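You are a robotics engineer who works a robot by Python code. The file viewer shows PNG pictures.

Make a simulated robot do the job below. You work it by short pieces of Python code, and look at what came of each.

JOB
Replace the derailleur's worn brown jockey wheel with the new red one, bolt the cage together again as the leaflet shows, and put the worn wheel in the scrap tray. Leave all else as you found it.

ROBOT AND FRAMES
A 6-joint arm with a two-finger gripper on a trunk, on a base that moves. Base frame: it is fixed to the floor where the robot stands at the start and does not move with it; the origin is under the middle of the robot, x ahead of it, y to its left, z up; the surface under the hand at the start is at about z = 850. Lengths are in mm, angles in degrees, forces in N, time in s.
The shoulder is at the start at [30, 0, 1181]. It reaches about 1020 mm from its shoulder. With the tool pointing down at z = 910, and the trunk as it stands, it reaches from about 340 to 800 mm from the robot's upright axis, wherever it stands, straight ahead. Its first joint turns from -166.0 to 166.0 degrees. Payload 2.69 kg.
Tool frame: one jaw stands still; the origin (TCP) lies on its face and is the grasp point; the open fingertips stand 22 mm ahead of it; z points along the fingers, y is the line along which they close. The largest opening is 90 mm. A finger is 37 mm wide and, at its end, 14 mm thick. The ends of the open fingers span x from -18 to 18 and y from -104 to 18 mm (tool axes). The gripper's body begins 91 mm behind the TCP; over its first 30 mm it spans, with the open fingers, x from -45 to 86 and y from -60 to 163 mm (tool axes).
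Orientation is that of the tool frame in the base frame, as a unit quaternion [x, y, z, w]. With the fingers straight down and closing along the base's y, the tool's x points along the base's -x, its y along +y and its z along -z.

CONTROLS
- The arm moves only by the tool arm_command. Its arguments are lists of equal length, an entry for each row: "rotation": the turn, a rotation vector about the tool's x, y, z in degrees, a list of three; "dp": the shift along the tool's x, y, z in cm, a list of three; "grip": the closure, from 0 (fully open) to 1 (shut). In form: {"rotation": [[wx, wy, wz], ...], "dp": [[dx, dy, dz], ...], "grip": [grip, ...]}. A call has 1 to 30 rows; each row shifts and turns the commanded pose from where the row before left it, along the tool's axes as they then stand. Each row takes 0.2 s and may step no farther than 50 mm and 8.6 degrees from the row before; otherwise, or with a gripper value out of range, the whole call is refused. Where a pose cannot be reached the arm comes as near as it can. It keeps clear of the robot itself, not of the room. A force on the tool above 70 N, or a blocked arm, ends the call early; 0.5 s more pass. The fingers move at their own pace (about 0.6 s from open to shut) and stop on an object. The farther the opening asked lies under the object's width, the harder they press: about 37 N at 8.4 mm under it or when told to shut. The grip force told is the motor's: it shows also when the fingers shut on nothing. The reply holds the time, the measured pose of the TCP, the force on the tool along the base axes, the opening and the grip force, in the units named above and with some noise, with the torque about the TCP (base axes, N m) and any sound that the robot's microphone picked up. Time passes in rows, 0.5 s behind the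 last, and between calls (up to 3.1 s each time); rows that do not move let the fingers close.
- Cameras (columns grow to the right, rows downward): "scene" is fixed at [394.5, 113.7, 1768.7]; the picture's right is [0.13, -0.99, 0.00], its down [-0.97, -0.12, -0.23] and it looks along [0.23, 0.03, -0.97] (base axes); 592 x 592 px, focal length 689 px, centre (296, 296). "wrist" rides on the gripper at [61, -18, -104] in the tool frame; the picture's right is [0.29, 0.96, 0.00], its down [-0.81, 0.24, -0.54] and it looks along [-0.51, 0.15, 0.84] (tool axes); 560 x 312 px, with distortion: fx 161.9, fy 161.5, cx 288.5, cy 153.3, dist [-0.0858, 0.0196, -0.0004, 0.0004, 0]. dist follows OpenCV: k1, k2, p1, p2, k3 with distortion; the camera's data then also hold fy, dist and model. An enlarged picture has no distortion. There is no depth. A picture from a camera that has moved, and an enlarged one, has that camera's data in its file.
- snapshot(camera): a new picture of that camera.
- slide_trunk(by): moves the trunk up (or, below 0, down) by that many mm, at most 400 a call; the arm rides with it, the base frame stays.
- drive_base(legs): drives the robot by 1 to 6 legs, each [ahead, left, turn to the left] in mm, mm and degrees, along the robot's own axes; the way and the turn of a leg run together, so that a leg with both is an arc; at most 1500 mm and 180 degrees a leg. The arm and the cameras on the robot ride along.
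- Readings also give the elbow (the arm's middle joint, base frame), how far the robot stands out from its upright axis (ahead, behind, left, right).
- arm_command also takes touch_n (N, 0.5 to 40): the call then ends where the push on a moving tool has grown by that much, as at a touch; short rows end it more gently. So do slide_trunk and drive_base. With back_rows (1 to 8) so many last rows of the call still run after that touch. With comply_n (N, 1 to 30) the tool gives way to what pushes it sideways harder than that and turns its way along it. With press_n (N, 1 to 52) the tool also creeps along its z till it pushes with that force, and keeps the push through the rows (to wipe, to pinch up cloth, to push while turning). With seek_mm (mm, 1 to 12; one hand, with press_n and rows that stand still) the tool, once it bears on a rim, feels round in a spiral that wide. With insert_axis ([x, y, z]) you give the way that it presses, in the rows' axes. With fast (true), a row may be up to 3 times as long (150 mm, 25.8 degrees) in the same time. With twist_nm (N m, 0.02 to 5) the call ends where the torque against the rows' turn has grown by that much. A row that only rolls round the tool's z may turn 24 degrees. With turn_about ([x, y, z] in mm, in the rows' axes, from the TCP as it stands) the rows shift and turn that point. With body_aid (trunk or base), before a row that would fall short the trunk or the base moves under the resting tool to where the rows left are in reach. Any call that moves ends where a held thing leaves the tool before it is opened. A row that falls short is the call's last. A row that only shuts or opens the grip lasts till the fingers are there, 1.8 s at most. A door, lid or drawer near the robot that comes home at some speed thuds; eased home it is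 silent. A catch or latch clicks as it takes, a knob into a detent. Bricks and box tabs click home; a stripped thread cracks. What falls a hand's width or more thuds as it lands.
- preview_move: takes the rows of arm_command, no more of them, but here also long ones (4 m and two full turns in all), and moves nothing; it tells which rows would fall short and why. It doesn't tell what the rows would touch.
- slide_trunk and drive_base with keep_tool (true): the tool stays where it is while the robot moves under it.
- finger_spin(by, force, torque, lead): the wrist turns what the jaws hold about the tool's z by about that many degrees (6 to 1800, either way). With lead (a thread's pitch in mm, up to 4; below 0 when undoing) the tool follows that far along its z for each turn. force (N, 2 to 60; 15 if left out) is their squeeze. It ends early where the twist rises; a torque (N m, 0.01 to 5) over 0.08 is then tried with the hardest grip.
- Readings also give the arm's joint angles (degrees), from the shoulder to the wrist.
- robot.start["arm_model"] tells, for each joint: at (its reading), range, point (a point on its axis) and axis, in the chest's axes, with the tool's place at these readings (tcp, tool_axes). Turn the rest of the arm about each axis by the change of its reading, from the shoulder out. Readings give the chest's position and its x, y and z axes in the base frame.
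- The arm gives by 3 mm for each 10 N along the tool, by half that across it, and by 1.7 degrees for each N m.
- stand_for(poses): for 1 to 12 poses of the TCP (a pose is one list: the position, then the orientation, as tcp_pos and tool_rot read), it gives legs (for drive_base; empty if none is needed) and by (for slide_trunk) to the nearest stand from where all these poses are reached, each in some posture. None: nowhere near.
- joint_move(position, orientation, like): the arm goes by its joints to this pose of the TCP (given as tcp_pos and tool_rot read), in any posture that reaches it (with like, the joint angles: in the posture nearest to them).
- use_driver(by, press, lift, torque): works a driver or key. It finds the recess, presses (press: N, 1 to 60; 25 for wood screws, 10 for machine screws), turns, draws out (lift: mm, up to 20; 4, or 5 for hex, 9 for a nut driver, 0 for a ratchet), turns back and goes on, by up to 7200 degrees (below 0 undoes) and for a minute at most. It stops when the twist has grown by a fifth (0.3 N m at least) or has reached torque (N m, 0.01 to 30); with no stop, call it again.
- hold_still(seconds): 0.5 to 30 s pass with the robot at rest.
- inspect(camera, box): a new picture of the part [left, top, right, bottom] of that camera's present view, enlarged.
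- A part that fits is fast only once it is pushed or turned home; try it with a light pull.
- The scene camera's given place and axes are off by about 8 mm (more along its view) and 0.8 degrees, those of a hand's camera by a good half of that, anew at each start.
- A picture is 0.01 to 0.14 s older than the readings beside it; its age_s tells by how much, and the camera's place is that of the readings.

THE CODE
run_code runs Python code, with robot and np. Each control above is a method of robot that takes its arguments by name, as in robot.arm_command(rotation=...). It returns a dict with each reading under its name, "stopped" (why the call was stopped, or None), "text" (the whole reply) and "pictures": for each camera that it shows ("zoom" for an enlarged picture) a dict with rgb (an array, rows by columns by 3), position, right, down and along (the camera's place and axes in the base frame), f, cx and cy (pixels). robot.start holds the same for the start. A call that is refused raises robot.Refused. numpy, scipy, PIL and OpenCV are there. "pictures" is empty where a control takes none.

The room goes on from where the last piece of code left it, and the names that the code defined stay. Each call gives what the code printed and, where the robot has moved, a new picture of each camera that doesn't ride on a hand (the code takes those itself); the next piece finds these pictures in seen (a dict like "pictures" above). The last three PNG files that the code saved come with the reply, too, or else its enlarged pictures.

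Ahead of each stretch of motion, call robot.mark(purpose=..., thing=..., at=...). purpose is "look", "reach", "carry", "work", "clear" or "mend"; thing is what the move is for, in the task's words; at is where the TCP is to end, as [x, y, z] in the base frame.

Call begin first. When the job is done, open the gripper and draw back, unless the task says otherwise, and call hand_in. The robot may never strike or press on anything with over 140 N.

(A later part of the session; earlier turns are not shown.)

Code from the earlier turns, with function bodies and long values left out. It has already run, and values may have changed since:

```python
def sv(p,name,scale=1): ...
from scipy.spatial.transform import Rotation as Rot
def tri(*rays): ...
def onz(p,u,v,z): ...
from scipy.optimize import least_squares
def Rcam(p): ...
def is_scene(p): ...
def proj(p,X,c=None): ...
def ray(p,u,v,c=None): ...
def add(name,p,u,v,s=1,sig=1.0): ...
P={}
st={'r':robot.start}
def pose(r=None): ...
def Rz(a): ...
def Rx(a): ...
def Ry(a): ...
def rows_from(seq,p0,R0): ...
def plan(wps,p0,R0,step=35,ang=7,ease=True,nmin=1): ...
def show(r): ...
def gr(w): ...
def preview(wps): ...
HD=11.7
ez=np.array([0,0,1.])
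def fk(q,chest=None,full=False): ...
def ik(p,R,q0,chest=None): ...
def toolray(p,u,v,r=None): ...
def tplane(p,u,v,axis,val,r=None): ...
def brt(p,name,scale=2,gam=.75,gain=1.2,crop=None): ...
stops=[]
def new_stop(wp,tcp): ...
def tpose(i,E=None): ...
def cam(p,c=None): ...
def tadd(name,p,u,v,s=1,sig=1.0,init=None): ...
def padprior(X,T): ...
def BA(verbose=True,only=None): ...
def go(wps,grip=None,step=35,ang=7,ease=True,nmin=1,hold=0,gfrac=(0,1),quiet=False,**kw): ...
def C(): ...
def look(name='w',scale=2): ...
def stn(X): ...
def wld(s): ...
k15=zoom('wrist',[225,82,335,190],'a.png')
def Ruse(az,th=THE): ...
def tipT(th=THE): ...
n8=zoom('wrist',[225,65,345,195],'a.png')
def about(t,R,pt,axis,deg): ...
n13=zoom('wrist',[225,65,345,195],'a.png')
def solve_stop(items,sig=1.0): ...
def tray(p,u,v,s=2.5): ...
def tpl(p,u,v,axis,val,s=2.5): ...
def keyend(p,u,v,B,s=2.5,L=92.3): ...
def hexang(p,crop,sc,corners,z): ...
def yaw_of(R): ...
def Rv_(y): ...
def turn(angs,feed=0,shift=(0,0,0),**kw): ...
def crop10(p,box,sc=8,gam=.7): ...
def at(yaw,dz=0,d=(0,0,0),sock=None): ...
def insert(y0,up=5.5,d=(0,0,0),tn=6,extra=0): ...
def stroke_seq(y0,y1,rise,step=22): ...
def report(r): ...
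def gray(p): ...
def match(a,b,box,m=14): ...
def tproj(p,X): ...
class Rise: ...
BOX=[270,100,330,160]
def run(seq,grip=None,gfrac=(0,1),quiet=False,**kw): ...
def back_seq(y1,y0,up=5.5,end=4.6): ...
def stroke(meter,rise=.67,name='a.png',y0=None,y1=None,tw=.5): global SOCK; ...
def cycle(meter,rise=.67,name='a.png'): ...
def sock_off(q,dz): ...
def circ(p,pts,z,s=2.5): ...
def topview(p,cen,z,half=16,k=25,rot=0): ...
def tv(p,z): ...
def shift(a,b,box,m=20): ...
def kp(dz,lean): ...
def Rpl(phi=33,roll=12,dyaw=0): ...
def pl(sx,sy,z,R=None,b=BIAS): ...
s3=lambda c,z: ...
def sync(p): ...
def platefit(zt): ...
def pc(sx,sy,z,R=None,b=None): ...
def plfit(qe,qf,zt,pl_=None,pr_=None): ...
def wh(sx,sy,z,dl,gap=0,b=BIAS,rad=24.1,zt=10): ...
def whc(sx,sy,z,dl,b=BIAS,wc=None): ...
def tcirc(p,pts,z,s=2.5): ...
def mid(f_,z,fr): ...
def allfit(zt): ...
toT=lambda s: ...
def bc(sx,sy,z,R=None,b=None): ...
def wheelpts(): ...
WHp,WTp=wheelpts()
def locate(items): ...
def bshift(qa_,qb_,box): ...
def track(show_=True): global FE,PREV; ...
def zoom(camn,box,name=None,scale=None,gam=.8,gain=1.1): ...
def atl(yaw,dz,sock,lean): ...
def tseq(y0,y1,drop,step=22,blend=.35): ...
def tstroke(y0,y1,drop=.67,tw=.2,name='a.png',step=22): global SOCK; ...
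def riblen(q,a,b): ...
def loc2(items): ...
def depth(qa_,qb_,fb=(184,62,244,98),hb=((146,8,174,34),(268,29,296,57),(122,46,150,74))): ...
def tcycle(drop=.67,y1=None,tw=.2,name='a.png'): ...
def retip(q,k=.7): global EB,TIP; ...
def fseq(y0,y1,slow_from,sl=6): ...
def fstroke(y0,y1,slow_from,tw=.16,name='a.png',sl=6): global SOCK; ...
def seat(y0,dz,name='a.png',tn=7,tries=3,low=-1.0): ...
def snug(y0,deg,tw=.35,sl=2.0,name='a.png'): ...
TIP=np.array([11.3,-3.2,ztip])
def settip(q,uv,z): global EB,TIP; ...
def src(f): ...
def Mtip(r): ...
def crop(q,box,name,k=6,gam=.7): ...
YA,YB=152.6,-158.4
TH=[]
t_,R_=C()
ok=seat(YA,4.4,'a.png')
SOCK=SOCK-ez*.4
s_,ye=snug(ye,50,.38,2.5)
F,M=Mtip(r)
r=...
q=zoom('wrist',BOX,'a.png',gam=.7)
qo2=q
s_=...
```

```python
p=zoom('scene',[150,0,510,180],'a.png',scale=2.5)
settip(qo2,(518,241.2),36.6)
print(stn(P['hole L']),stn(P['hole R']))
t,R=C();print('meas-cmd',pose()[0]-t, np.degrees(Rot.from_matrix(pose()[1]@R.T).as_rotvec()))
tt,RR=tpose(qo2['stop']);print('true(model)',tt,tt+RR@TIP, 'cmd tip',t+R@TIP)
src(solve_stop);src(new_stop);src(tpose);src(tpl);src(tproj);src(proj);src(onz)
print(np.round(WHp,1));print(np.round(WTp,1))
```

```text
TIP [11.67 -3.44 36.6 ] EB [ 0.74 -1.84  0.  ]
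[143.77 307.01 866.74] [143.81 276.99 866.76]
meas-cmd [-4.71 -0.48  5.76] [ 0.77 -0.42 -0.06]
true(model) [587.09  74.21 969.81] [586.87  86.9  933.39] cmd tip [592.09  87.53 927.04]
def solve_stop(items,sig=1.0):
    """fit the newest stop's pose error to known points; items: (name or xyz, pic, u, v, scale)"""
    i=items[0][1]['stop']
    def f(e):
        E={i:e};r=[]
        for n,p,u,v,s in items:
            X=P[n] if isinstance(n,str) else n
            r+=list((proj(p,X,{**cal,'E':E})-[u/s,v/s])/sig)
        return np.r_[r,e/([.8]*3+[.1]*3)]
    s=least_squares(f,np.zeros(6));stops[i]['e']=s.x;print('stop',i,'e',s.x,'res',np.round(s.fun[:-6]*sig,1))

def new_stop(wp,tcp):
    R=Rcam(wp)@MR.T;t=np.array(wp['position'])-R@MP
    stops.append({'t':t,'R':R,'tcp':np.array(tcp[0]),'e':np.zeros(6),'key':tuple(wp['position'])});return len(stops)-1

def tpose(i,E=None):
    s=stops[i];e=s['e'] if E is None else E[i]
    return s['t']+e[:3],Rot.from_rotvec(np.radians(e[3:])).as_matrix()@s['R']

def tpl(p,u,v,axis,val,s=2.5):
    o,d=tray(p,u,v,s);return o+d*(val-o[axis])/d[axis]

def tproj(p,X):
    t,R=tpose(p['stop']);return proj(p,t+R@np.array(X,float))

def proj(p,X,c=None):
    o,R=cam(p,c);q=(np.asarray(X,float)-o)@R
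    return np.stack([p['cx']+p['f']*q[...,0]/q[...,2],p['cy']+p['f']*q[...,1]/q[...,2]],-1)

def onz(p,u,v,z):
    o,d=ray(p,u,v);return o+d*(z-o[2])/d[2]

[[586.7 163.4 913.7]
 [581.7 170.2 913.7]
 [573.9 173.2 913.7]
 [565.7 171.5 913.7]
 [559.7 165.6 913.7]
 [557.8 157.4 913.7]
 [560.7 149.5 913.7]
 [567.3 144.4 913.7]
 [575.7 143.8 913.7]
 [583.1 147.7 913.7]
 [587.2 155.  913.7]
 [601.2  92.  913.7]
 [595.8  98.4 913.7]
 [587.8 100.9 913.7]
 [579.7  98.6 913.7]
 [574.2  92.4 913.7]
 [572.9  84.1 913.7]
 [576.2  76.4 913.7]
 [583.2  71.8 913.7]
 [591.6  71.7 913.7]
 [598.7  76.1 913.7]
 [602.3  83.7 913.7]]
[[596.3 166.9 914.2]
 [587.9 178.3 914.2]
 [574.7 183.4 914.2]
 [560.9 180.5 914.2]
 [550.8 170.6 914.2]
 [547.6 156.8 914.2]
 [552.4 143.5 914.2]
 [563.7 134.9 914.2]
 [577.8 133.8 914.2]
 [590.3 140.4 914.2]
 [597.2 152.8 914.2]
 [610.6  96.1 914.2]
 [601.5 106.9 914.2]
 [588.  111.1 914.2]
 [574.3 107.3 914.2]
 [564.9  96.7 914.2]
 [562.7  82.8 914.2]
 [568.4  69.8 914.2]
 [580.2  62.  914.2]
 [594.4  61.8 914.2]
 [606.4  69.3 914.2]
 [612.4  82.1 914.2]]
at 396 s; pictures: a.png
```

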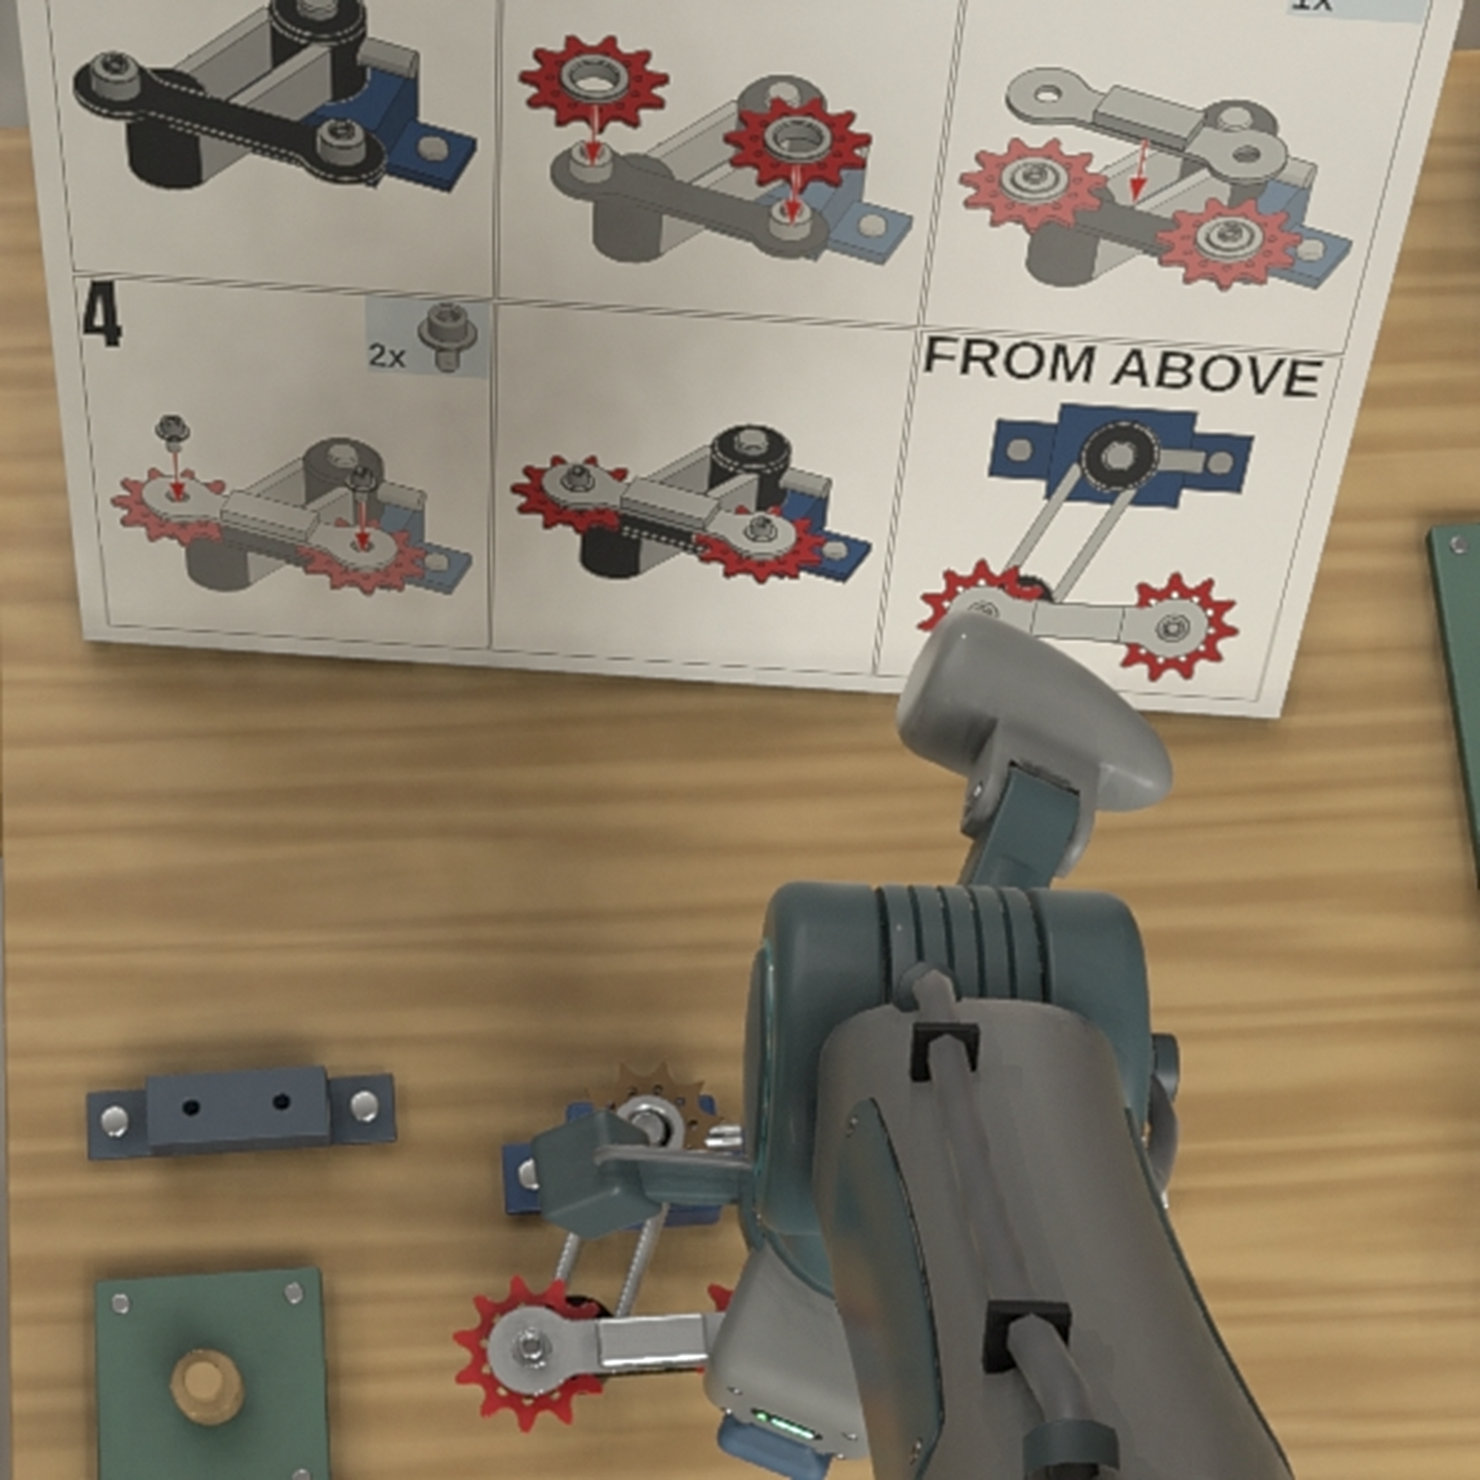

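```python
tt,RR=loc2([('h',qo2,353,73),('h',qo2,701,91),('t',qo2,829,44),('t',qo2,831,213),('t',qo2,210,186)])
print(tt,tt+RR@TIP,np.degrees(Rot.from_matrix(RR@C()[1].T).as_rotvec()))
st['cmd']=(tt.copy(),RR.copy());BIAS=pose()[0]-tt;print(BIAS)
HL=P['hole L'].copy();YK=HD+205-360
def keyat(depth_,lean=0,d=(0,0,0),yaw=None):
    R=Rv_(YK if yaw is None else yaw);t=HL+np.array(d,float)-ez*depth_-R@TIP
    return about(t,R,HL+np.array(d,float)-ez*6,R[:,1],lean)
w=keyat(11.5,7.5);print(w[0],stn(w[0]),Rz(-HD)@w[1][:,0], 'long end z',(w[0]+w[1]@[11.6-92.3,-2,2.8])[2])
preview([(keyat(-60)),keyat(-5),w])
```

```text
stop 162 e [ 0.22 -0.58  0.3  -0.01 -0.01 -0.02] res [ 0.4 -1.2  0.4 -0.8 -0.4 -0.7 -0.3  2.7  0.1  0.5]
[587.31  73.63 970.1 ] [587.1   86.31 933.68] [ 0.83 -0.45 -0.08]
[ 0.59  1.27 -0.7 ]
[638.71 272.64 890.05] [131.06 297.29 890.05] [0.9  0.42 0.13] long end z 876.742312536343
every row is in reach
at 396 s; pictures: scene
```

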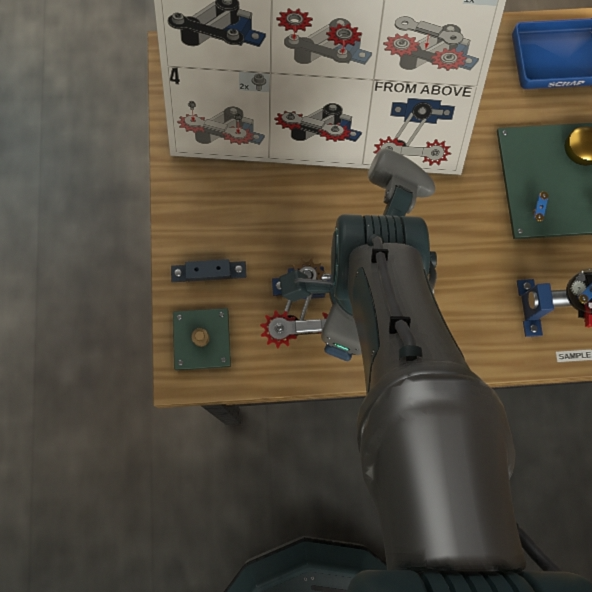

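```python
def tipat(X,R):return (np.array(X,float)-R@TIP,R)
s0=C()[0]+C()[1]@TIP
wps=[tipat(s0+ez*12+(HL-s0)*[.06,.06,0],Rv_(-107)),tipat(np.r_[(s0+(HL-s0)*.55)[:2],944],Rv_(-127)),tipat(np.r_[(s0+(HL-s0)*.93)[:2],905],Rv_(YK+2)),keyat(-20),keyat(-4.5)]
robot.mark(purpose='carry',thing='hex key (into the holder, to regrip it for its rest)',at=[float(x) for x in wps[-1][0]])
r=go(wps,step=32,ang=7)
q=zoom('wrist',BOX,'a.png',gam=.6);qh=q
crop(q,(440,130,620,310),'b.png',5,.5)
print(proj(q,HL)*2.5,tproj(q,TIP)*2.5,r['joint angles'])
```

```text
t 398.8 pos [642.6, 278.0, 906.3] rot [0.948, 0.317, 0.0, 0.003] F [-0.2, -0.2, 1.0] M [0.0, 0.05, 0.02] w 4.2 gf 34.8 q [-24.5, 57.1, 0.0, 74.7, -0.4, 48.1, 167.8] stop None
  > joints allow a turn about the tool's z of: [0.0, -340.0]
  meas-cmd [ 0.71  3.   -1.54] [-0.33 -0.11  0.28]
[538.03 263.33] [518.  241.2] [-24.5, 57.1, 0.0, 74.7, -0.4, 48.1, 167.8]
at 399 s; pictures: scene, a.png, b.png
```

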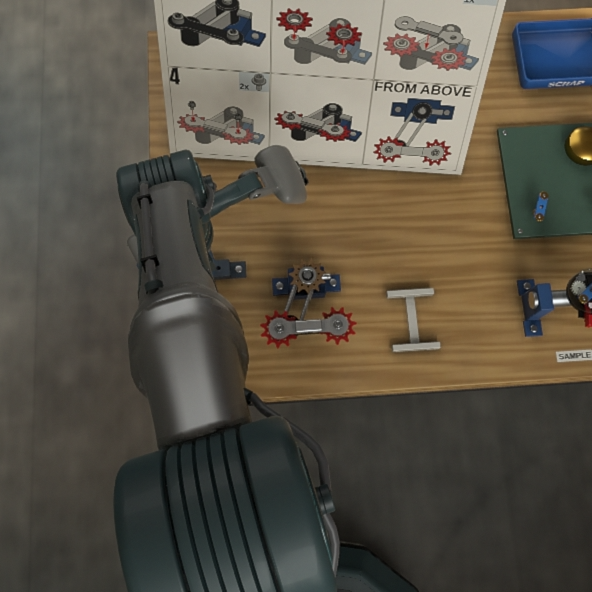

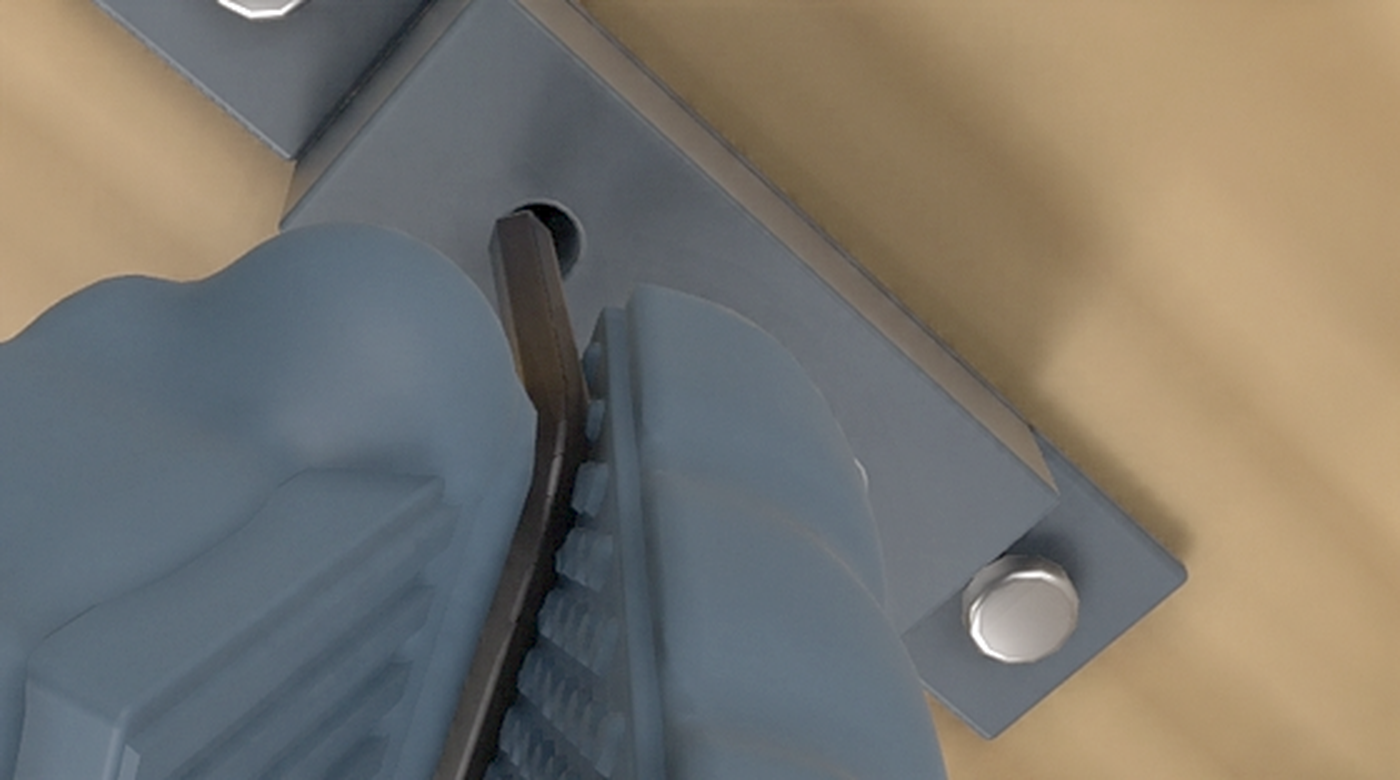

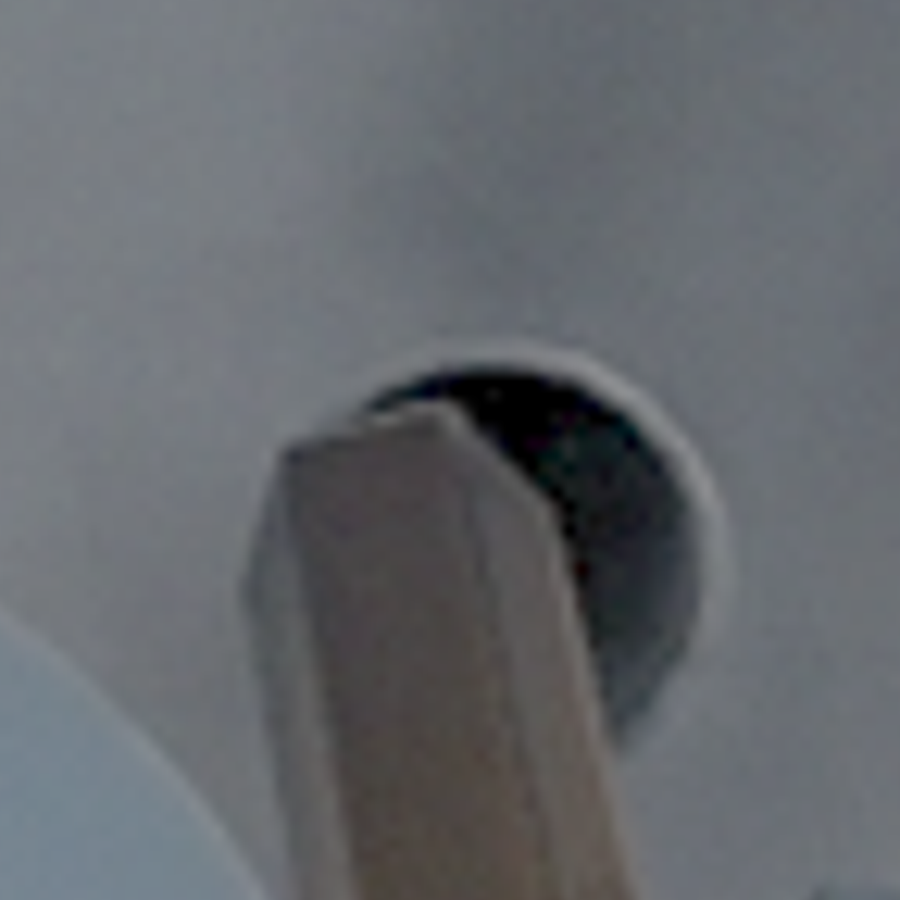

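```python
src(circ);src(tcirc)
pts=[(440+u/5,130+v/5) for u,v in [(500,340),(650,398),(735,540),(702,672),(622,757),(340,405),(410,358),(580,355)]]
X=np.array([onz(qh,u/2.5,v/2.5,866.7) for u,v in pts])
f=lambda c:np.hypot(X[:,0]-c[0],X[:,1]-c[1])-c[2]
c=least_squares(f,[*HL[:2],3]).x;print(c,f(c),HL)
uv=proj(qh,[c[0],c[1],866.7])*2.5;print(uv)
print(proj(qh,P['holder rivet R'])*2.5,proj(qh,P['holder foot corner'])*2.5,proj(qh,P['hole R'])*2.5)
solve_stop([('hole L',qh,*uv,2.5),('holder rivet R',qh,1021,614,2.5),('holder foot corner',qh,1188,574,2.5)])
t,R=tpose(qh['stop']);print('tip true',t+R@TIP,'hole',HL,'true-cmd',t-C()[0])
print('hole in tool',R.T@(HL-t))
```

```text
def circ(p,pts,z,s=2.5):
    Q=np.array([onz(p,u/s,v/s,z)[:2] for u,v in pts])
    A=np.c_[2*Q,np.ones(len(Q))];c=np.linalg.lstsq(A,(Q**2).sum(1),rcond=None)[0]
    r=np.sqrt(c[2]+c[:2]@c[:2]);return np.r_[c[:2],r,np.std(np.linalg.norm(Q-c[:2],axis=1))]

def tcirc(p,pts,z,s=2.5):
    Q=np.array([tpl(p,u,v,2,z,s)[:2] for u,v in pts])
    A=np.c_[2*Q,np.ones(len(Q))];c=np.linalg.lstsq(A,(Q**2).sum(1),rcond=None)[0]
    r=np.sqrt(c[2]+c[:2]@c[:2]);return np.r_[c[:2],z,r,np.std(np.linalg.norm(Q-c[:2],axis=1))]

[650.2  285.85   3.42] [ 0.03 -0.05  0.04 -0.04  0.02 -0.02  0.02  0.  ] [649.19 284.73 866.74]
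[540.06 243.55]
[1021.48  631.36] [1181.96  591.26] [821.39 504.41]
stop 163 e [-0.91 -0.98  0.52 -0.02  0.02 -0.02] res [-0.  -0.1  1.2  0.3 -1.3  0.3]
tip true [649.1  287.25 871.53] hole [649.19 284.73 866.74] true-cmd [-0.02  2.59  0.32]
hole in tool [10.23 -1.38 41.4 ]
at 399 s; pictures: none, as the robot has not moved
```

```python
st['cmd']=(t.copy(),R.copy());BIAS=pose()[0]-t
seq=[keyat(-3),keyat(-1.2),keyat(.8),keyat(3,.5),keyat(6,2.5),keyat(9,5),keyat(11.3,7),keyat(11.3,7)]
robot.mark(purpose='carry',thing='hex key (into the holder, to regrip it for its rest)',at=[float(x) for x in seq[-1][0]])
r=run(seq,touch_n=5);report(r)
q=zoom('wrist',BOX,'a.png',gam=.6);qh2=q
t,R=tpose(q['stop']);print(t+R@TIP,proj(q,HL)*2.5,proj(q,P['holder rivet R'])*2.5,proj(q,P['holder foot corner'])*2.5)
```

```text
t 400.2 pos [642.7, 273.8, 903.2] rot [0.949, 0.314, 0.0, -0.002] F [-0.3, -0.3, 3.1] M [0.02, -0.03, 0.03] w 4.2 gf 34.4 q [-24.0, 57.2, 0.0, 75.0, 0.3, 47.5, 167.3] stop stopped in row 5: the force on the tool changed by as much as was asked; the commanded pose now lies on the row's line, as far along as the tool got
  > joints allow a turn about the tool's z of: [0.0, -340.0] | stopped in row 5: the force on the tool changed by as much as was asked; the commanded pose now lies on the row's line, as far along as the tool got
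  meas-cmd [ 0.81 -1.2  -1.88] [ 0.22  0.07 -0.08]
  t 400.2 yaw -143.4 F tool [-0.42  0.05 -3.1 ] M at tip [-0.01  0.01 -0.03] w 4.2 stopped in row 5: the force on the tool changed by as much as was asked; the commanded pose now lies on the row's line, as far along as the tool got
[649.86 284.05 866.42] [504.57 240.98] [1015.91  624.47] [1182.72  582.36]
at 400 s; pictures: scene, a.png
```

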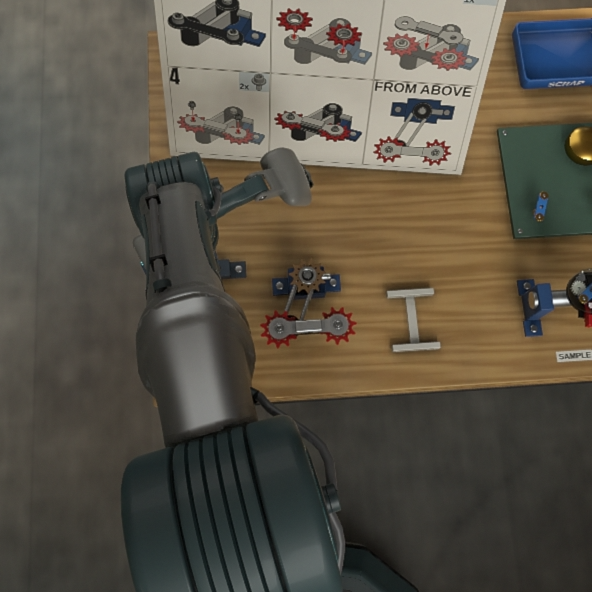

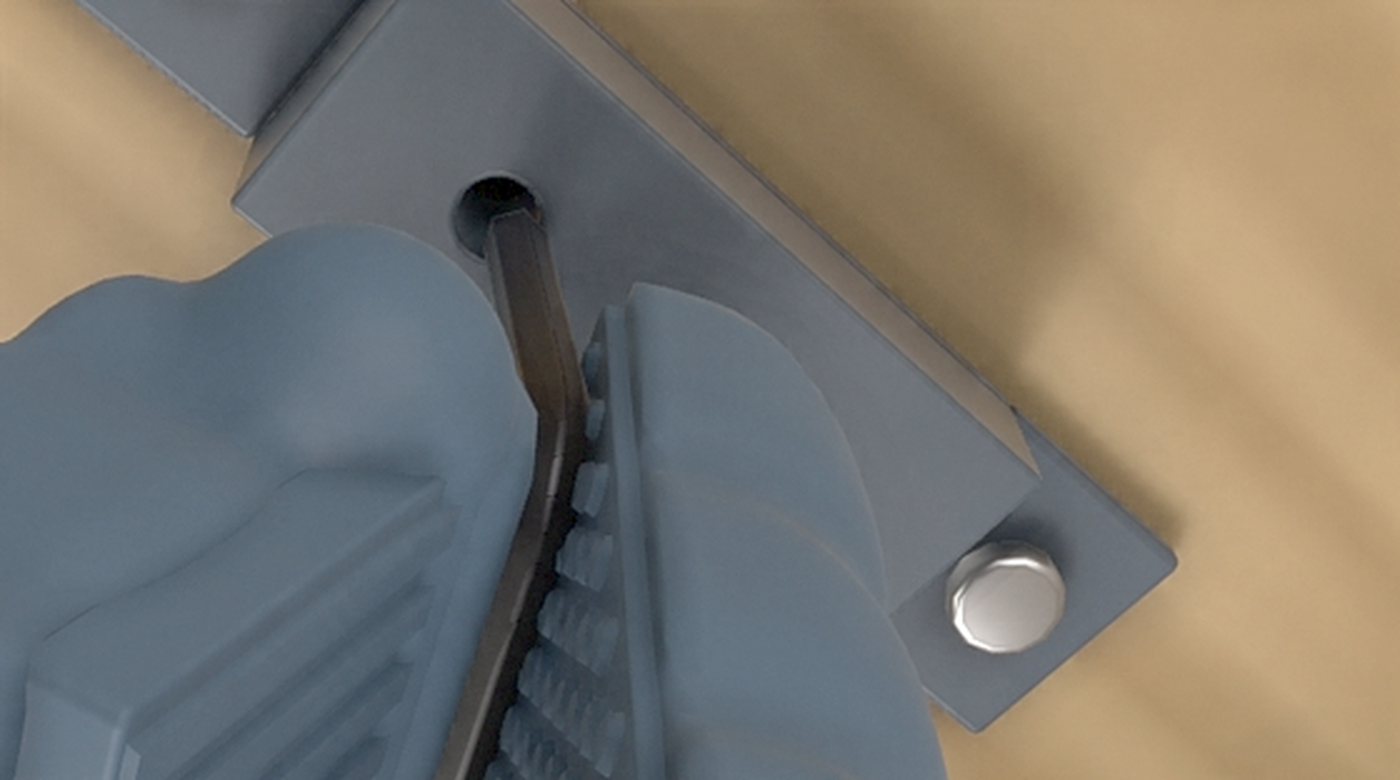

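```python
e=tpl(qh2,497,218,2,36.6)-tpl(qh2,515,240,2,36.6);t,R=tpose(qh2['stop']);ew=R@e;print(e,ew)
tip=HL-ew*[1,1,0];tip[2]=HL[2]-.8
st['cmd']=(tip-R@TIP,R.copy());BIAS=pose()[0]-st['cmd'][0]
d=-ew*[1,1,0]*.12
seq=[keyat(.3,0,-ew*[1,1,0]*.55),keyat(.3,0,d),keyat(1.5,0,d),keyat(3.5,.5,d),keyat(6,2.5,d),keyat(9,5,d),keyat(11.3,7,d),keyat(11.3,7,d)]
r=run(seq,touch_n=6);report(r)
q=zoom('wrist',BOX,'a.png',gam=.6);qh3=q
t,R=tpose(q['stop']);print(t+R@TIP,proj(q,HL)*2.5,proj(q,P['holder rivet R'])*2.5,proj(q,P['holder foot corner'])*2.5)
```

```text
[ 1.2  -1.67 -0.  ] [-0.03  2.05  0.01]
t 401.8 pos [643.8, 276.8, 903.8] rot [0.95, 0.313, 0.009, 0.001] F [0.2, 0.0, 1.8] M [0.01, -0.06, -0.03] w 4.2 gf 34.5 q [-24.3, 57.1, 0.0, 75.4, -0.3, 46.4, 168.1] stop stopped in row 5: the force on the tool changed by as much as was asked; the commanded pose now lies on the row's line, as far along as the tool got
  > joints allow a turn about the tool's z of: [0.0, -340.0] | stopped in row 5: the force on the tool changed by as much as was asked; the commanded pose now lies on the row's line, as far along as the tool got
  meas-cmd [1.91 2.04 0.76] [ 0.22 -1.01 -0.23]
  t 401.8 yaw -143.5 F tool [ 0.19  0.13 -1.8 ] M at tip [-0.03  0.03  0.03] w 4.2 stopped in row 5: the force on the tool changed by as much as was asked; the commanded pose now lies on the row's line, as far along as the tool got
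[651.74 286.96 867.13] [508.64 283.66] [1010.58  653.79] [1173.6   610.75]
at 402 s; pictures: scene, a.png
```

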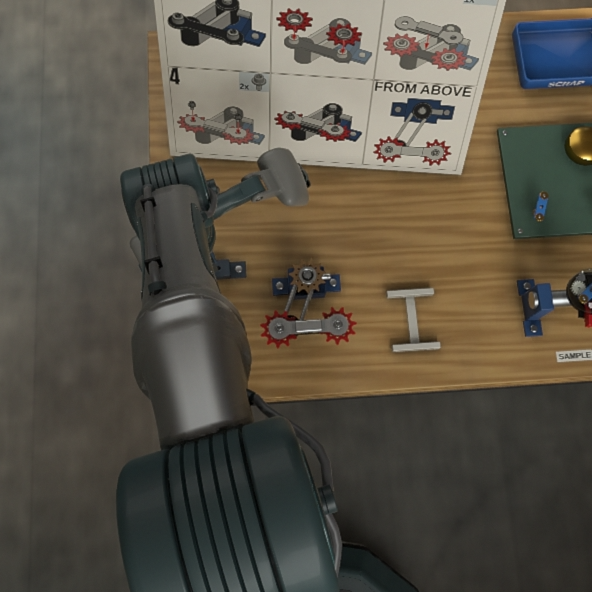

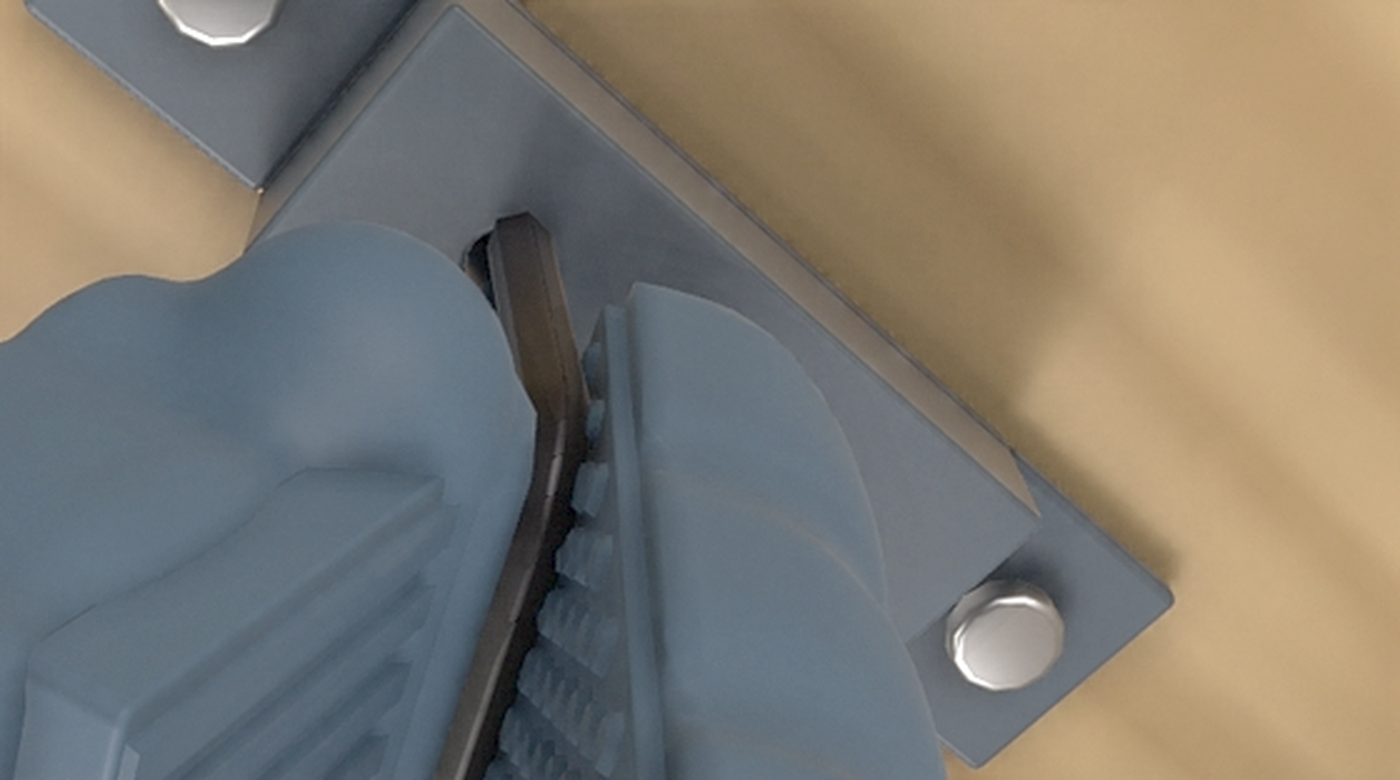

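```python
solve_stop([('holder rivet R',qh3,1005,640,2.5),('holder foot corner',qh3,1174,599,2.5)])
t,R=tpose(qh3['stop']);print(t+R@TIP-HL,proj(qh3,HL)*2.5)
tip=t+R@TIP;tip[2]=HL[2]-.5
st['cmd']=(tip-R@TIP,R.copy());BIAS=pose()[0]-st['cmd'][0]
ew=(tip-HL)*[1,1,0]
robot.mark(purpose='mend',thing='hex key (tip on the rim of the holder hole)',at=[float(x) for x in keyat(-1)[0]])
r=run([keyat(-1.2,0,ew*.6),keyat(-1.2,0,ew*.2),keyat(-1.2,0,ew*.2)]);report(r)
q=zoom('wrist',BOX,'a.png',gam=.6);qh4=q
t,R=tpose(q['stop']);print(t+R@TIP-HL,proj(q,HL)*2.5,proj(q,P['holder rivet R'])*2.5,proj(q,P['holder foot corner'])*2.5)
```

```text
stop 165 e [-0.38 -0.95  0.38 -0.01  0.01 -0.01] res [ 1.2  0.6 -1.1 -0.2]
[2.17 1.27 0.76] [504.75 268.5 ]
t 402.6 pos [642.5, 275.1, 905.0] rot [0.948, 0.318, -0.001, 0.0] F [-0.2, 0.1, -0.5] M [0.05, -0.03, -0.01] w 4.2 gf 34.6 q [-24.2, 57.3, 0.0, 74.8, 0.1, 47.8, 167.1] stop None
  > joints allow a turn about the tool's z of: [0.0, -340.0]
  meas-cmd [ 0.18 -0.16  0.46] [-0.04  0.11  0.39]
  t 402.6 yaw -142.9 F tool [-0.1 -0.2  0.5] M at tip [0.02 0.06 0.01] w 4.2 None
[0.38 0.47 1.28] [517.88 242.83] [1017.26  623.95] [1181.97  583.28]
at 403 s; pictures: scene, a.png
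```

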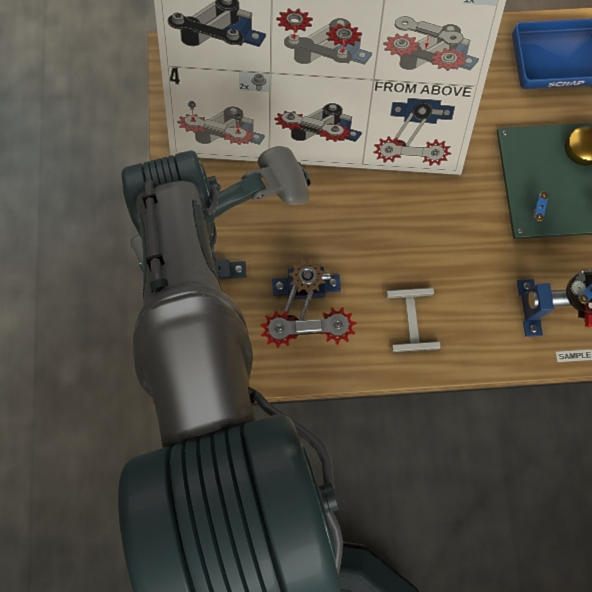

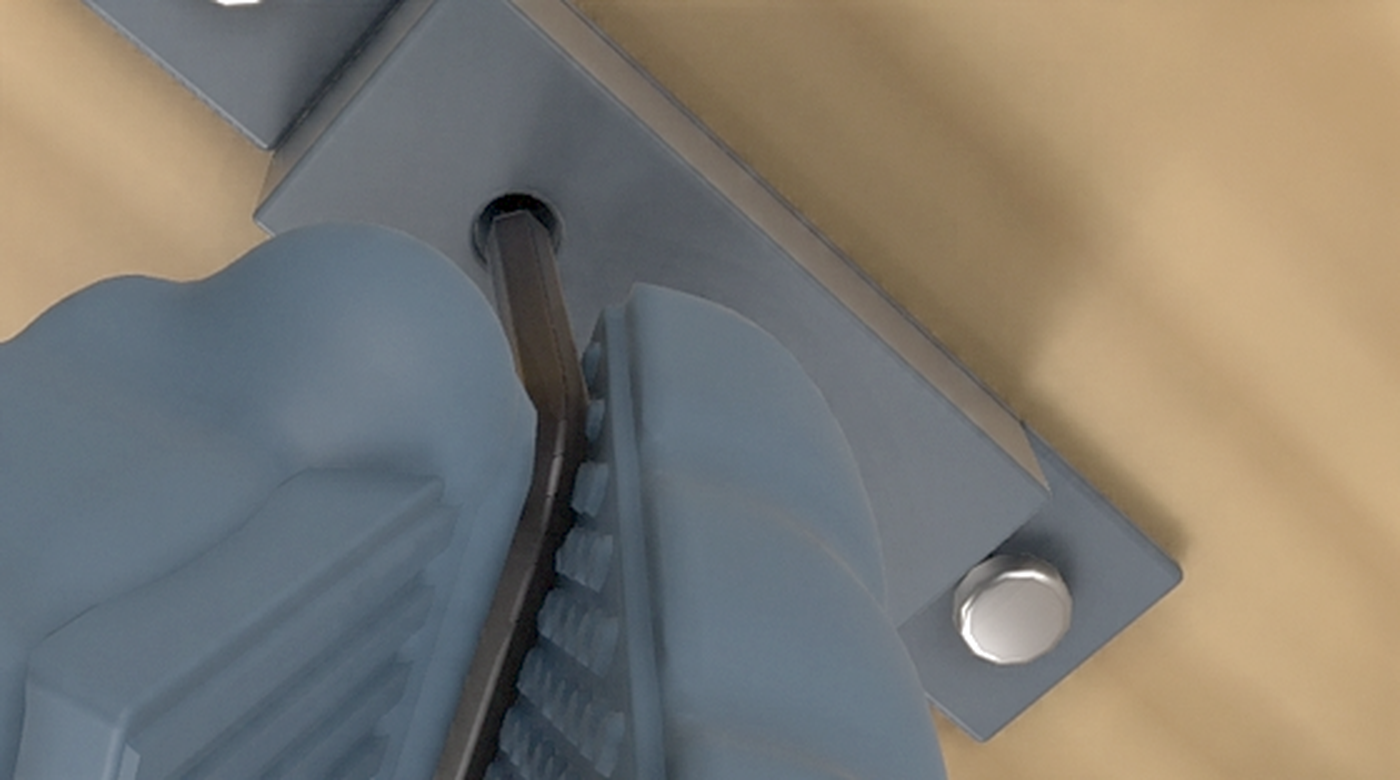

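```python
t_,R_=C();st['cmd']=keyat(-1.3)
robot.mark(purpose='carry',thing='hex key (into the holder, to regrip it for its rest)',at=[float(x) for x in keyat(11.3,7)[0]])
r=run([keyat(.5),keyat(3),keyat(6,1.5),keyat(9,4.5),keyat(11.2,7),keyat(11.2,7)],touch_n=6);report(r)
q=zoom('wrist',BOX,'a.png',gam=.6);qh5=q
t,R=tpose(q['stop']);print(t+R@TIP-HL,proj(q,HL)*2.5,proj(q,P['holder rivet R'])*2.5,proj(q,P['holder foot corner'])*2.5)
```

```text
t 404.1 pos [638.8, 272.7, 891.8] rot [0.947, 0.315, 0.056, -0.021] F [0.1, 0.6, 0.4] M [0.03, -0.03, 0.01] w 4.2 gf 34.5 q [-23.5, 55.0, 0.0, 82.7, 3.1, 35.4, 164.2] stop None
  > joints allow a turn about the tool's z of: [0.0, -330.0]
  meas-cmd [-0.09 -0.07  1.32] [0.12 0.27 0.11]
  t 404.1 yaw -143.2 F tool [ 0.48 -0.42 -0.34] M at tip [-0.01  0.02 -0.01] w 4.2 None
[  1.65   1.25 -10.58] [512.83 309.66] [1045.83  733.2 ] [1217.16  688.16]
at 404 s; pictures: scene, a.png
```

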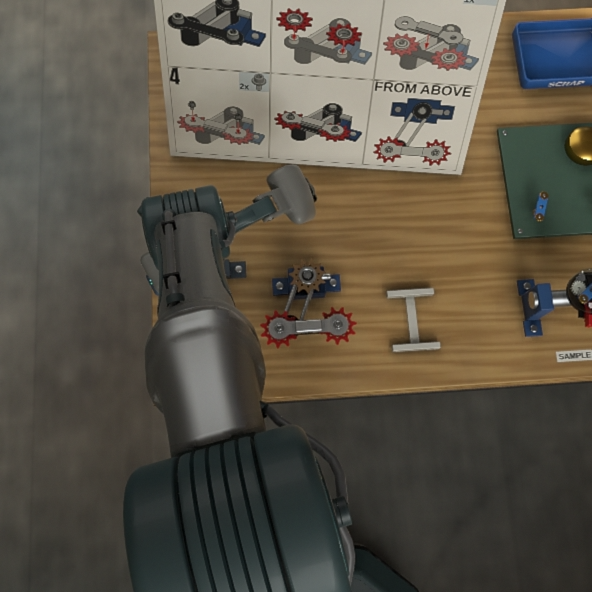

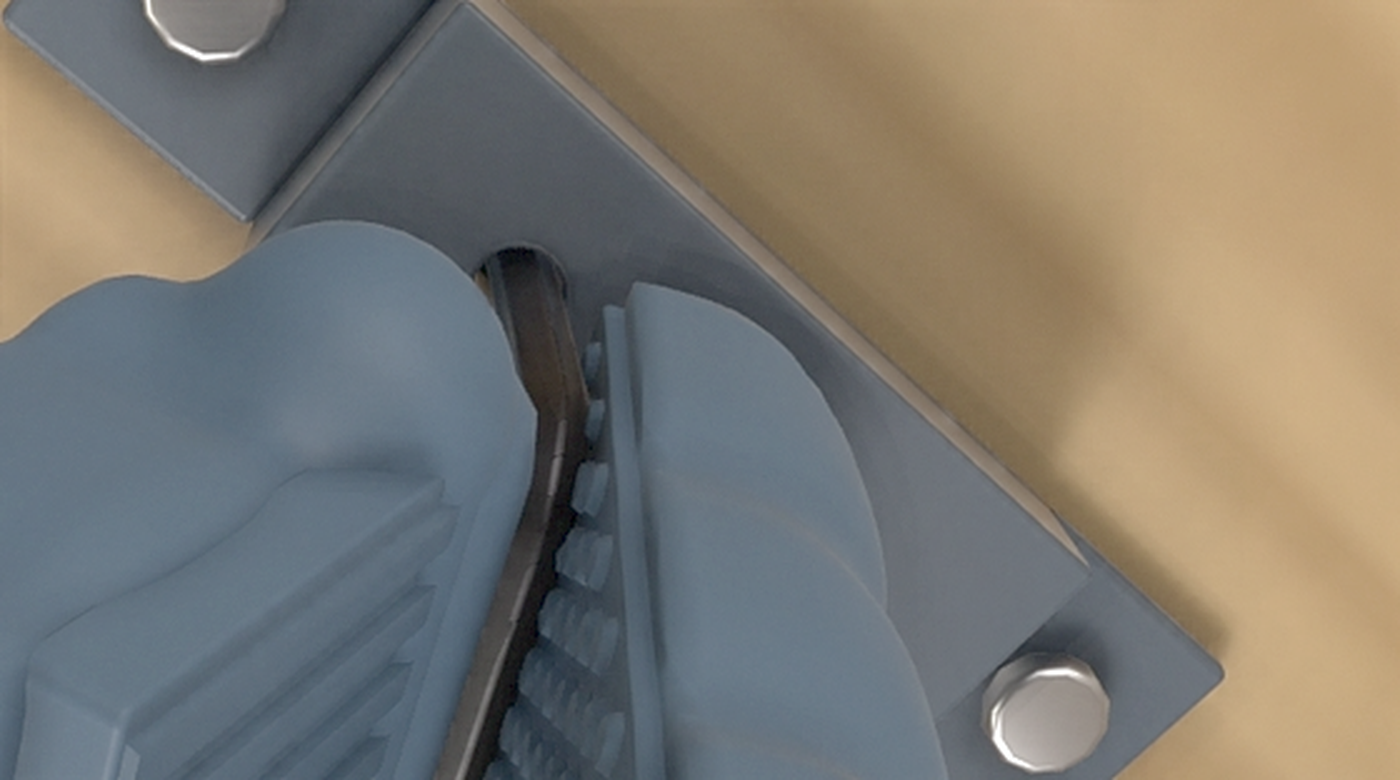

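```python
pics={}
for k,v in list(globals().items()):
    if isinstance(v,dict) and 'rgb' in v and 'stop' in v and v['stop']<=20: pics[k]=v
print(sorted([(v['stop'],k,round(v['f'])) for k,v in pics.items()]))
for i in range(0,21):
    t,R=tpose(i);print(i,np.round(stn(t),1),'z',np.round(Rz(-HD)@R[:,2],2),'x',np.round(Rz(-HD)@R[:,0],2),'hole in tool',np.round(R.T@(HL-t),1))
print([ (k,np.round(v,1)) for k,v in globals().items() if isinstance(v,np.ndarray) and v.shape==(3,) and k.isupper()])
```

```text
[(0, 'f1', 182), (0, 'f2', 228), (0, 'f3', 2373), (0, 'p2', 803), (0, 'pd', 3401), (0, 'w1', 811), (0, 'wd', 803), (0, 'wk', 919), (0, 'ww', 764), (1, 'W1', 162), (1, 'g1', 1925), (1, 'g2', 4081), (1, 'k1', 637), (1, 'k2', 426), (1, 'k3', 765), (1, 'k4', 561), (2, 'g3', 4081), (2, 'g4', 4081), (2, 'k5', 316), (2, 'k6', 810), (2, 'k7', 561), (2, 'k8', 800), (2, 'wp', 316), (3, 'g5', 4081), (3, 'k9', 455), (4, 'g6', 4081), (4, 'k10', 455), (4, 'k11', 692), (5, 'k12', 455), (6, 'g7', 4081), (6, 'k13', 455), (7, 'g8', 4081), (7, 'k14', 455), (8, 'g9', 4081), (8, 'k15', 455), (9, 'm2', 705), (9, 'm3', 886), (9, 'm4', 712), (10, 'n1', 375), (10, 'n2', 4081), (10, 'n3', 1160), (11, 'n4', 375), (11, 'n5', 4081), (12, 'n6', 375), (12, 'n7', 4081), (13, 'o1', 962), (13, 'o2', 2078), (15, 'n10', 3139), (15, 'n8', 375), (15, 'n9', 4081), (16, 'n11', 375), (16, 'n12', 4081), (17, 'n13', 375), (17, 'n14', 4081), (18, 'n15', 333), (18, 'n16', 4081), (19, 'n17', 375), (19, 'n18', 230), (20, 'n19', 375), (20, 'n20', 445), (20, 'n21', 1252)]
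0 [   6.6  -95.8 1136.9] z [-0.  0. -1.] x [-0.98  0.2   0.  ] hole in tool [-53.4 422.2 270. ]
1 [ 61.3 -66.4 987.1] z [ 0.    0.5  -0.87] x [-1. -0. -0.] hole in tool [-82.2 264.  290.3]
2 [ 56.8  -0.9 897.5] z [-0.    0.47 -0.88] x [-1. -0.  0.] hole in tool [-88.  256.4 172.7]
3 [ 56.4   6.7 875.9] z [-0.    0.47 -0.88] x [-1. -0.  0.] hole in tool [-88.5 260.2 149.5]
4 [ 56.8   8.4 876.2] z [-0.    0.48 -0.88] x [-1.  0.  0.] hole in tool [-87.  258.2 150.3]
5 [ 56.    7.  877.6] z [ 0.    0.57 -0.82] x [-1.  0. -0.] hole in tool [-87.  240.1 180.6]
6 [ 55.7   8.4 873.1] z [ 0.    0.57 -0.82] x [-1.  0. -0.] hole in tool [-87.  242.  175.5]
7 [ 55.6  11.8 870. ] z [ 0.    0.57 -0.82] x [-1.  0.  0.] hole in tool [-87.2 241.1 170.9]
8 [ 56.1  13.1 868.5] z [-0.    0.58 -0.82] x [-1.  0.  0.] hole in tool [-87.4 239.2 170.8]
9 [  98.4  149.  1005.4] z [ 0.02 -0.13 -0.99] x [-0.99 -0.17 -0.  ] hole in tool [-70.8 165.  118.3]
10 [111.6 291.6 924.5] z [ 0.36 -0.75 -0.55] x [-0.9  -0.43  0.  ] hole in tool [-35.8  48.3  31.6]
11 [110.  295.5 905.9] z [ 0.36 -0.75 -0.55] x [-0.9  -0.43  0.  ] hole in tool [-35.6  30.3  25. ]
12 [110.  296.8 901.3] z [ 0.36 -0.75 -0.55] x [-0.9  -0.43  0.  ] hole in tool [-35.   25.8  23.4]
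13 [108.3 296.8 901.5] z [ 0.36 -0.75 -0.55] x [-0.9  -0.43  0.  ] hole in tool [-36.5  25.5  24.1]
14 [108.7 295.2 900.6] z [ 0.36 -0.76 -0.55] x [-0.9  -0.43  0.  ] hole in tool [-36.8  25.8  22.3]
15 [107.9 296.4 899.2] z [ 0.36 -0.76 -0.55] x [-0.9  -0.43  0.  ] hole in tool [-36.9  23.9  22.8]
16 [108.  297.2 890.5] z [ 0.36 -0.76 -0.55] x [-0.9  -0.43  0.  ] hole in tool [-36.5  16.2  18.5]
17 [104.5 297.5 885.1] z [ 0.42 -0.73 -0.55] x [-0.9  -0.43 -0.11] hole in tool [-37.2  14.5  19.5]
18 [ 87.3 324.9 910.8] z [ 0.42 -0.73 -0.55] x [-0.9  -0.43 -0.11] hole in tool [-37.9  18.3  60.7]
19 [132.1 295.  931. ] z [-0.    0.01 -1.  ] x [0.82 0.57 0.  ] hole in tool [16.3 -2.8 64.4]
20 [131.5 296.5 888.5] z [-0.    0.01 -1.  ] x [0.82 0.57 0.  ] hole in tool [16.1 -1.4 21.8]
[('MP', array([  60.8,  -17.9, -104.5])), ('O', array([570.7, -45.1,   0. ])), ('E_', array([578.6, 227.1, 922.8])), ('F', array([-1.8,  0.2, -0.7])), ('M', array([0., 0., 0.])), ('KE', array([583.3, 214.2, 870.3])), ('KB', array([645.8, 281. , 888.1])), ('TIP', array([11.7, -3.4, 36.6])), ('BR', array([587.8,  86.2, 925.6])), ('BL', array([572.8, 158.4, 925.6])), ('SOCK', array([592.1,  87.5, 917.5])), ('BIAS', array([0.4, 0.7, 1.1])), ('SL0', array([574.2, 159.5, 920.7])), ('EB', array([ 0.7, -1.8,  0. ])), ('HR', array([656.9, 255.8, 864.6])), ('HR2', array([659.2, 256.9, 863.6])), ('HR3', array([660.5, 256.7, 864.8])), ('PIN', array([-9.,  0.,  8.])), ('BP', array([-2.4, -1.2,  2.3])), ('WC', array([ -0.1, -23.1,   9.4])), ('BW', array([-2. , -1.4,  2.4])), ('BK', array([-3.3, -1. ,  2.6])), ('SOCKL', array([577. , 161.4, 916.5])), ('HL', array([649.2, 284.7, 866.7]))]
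at 404 s; pictures: none, as the robot has not moved
```

```python
brt(n13,'a.png',2.5,.6);brt(k15,'b.png',2.5,.6);brt(n8,'c.png',2.5,.6)
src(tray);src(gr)
print(n13['rgb'].shape,n13['cx'],n13['cy'],k15['cx'],k15['cy'],k15['f'])
```

```text
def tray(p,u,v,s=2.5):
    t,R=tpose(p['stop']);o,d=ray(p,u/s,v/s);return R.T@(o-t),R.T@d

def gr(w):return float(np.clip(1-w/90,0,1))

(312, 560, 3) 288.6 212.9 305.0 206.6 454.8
at 404 s; pictures: a.png, b.png, c.png
```

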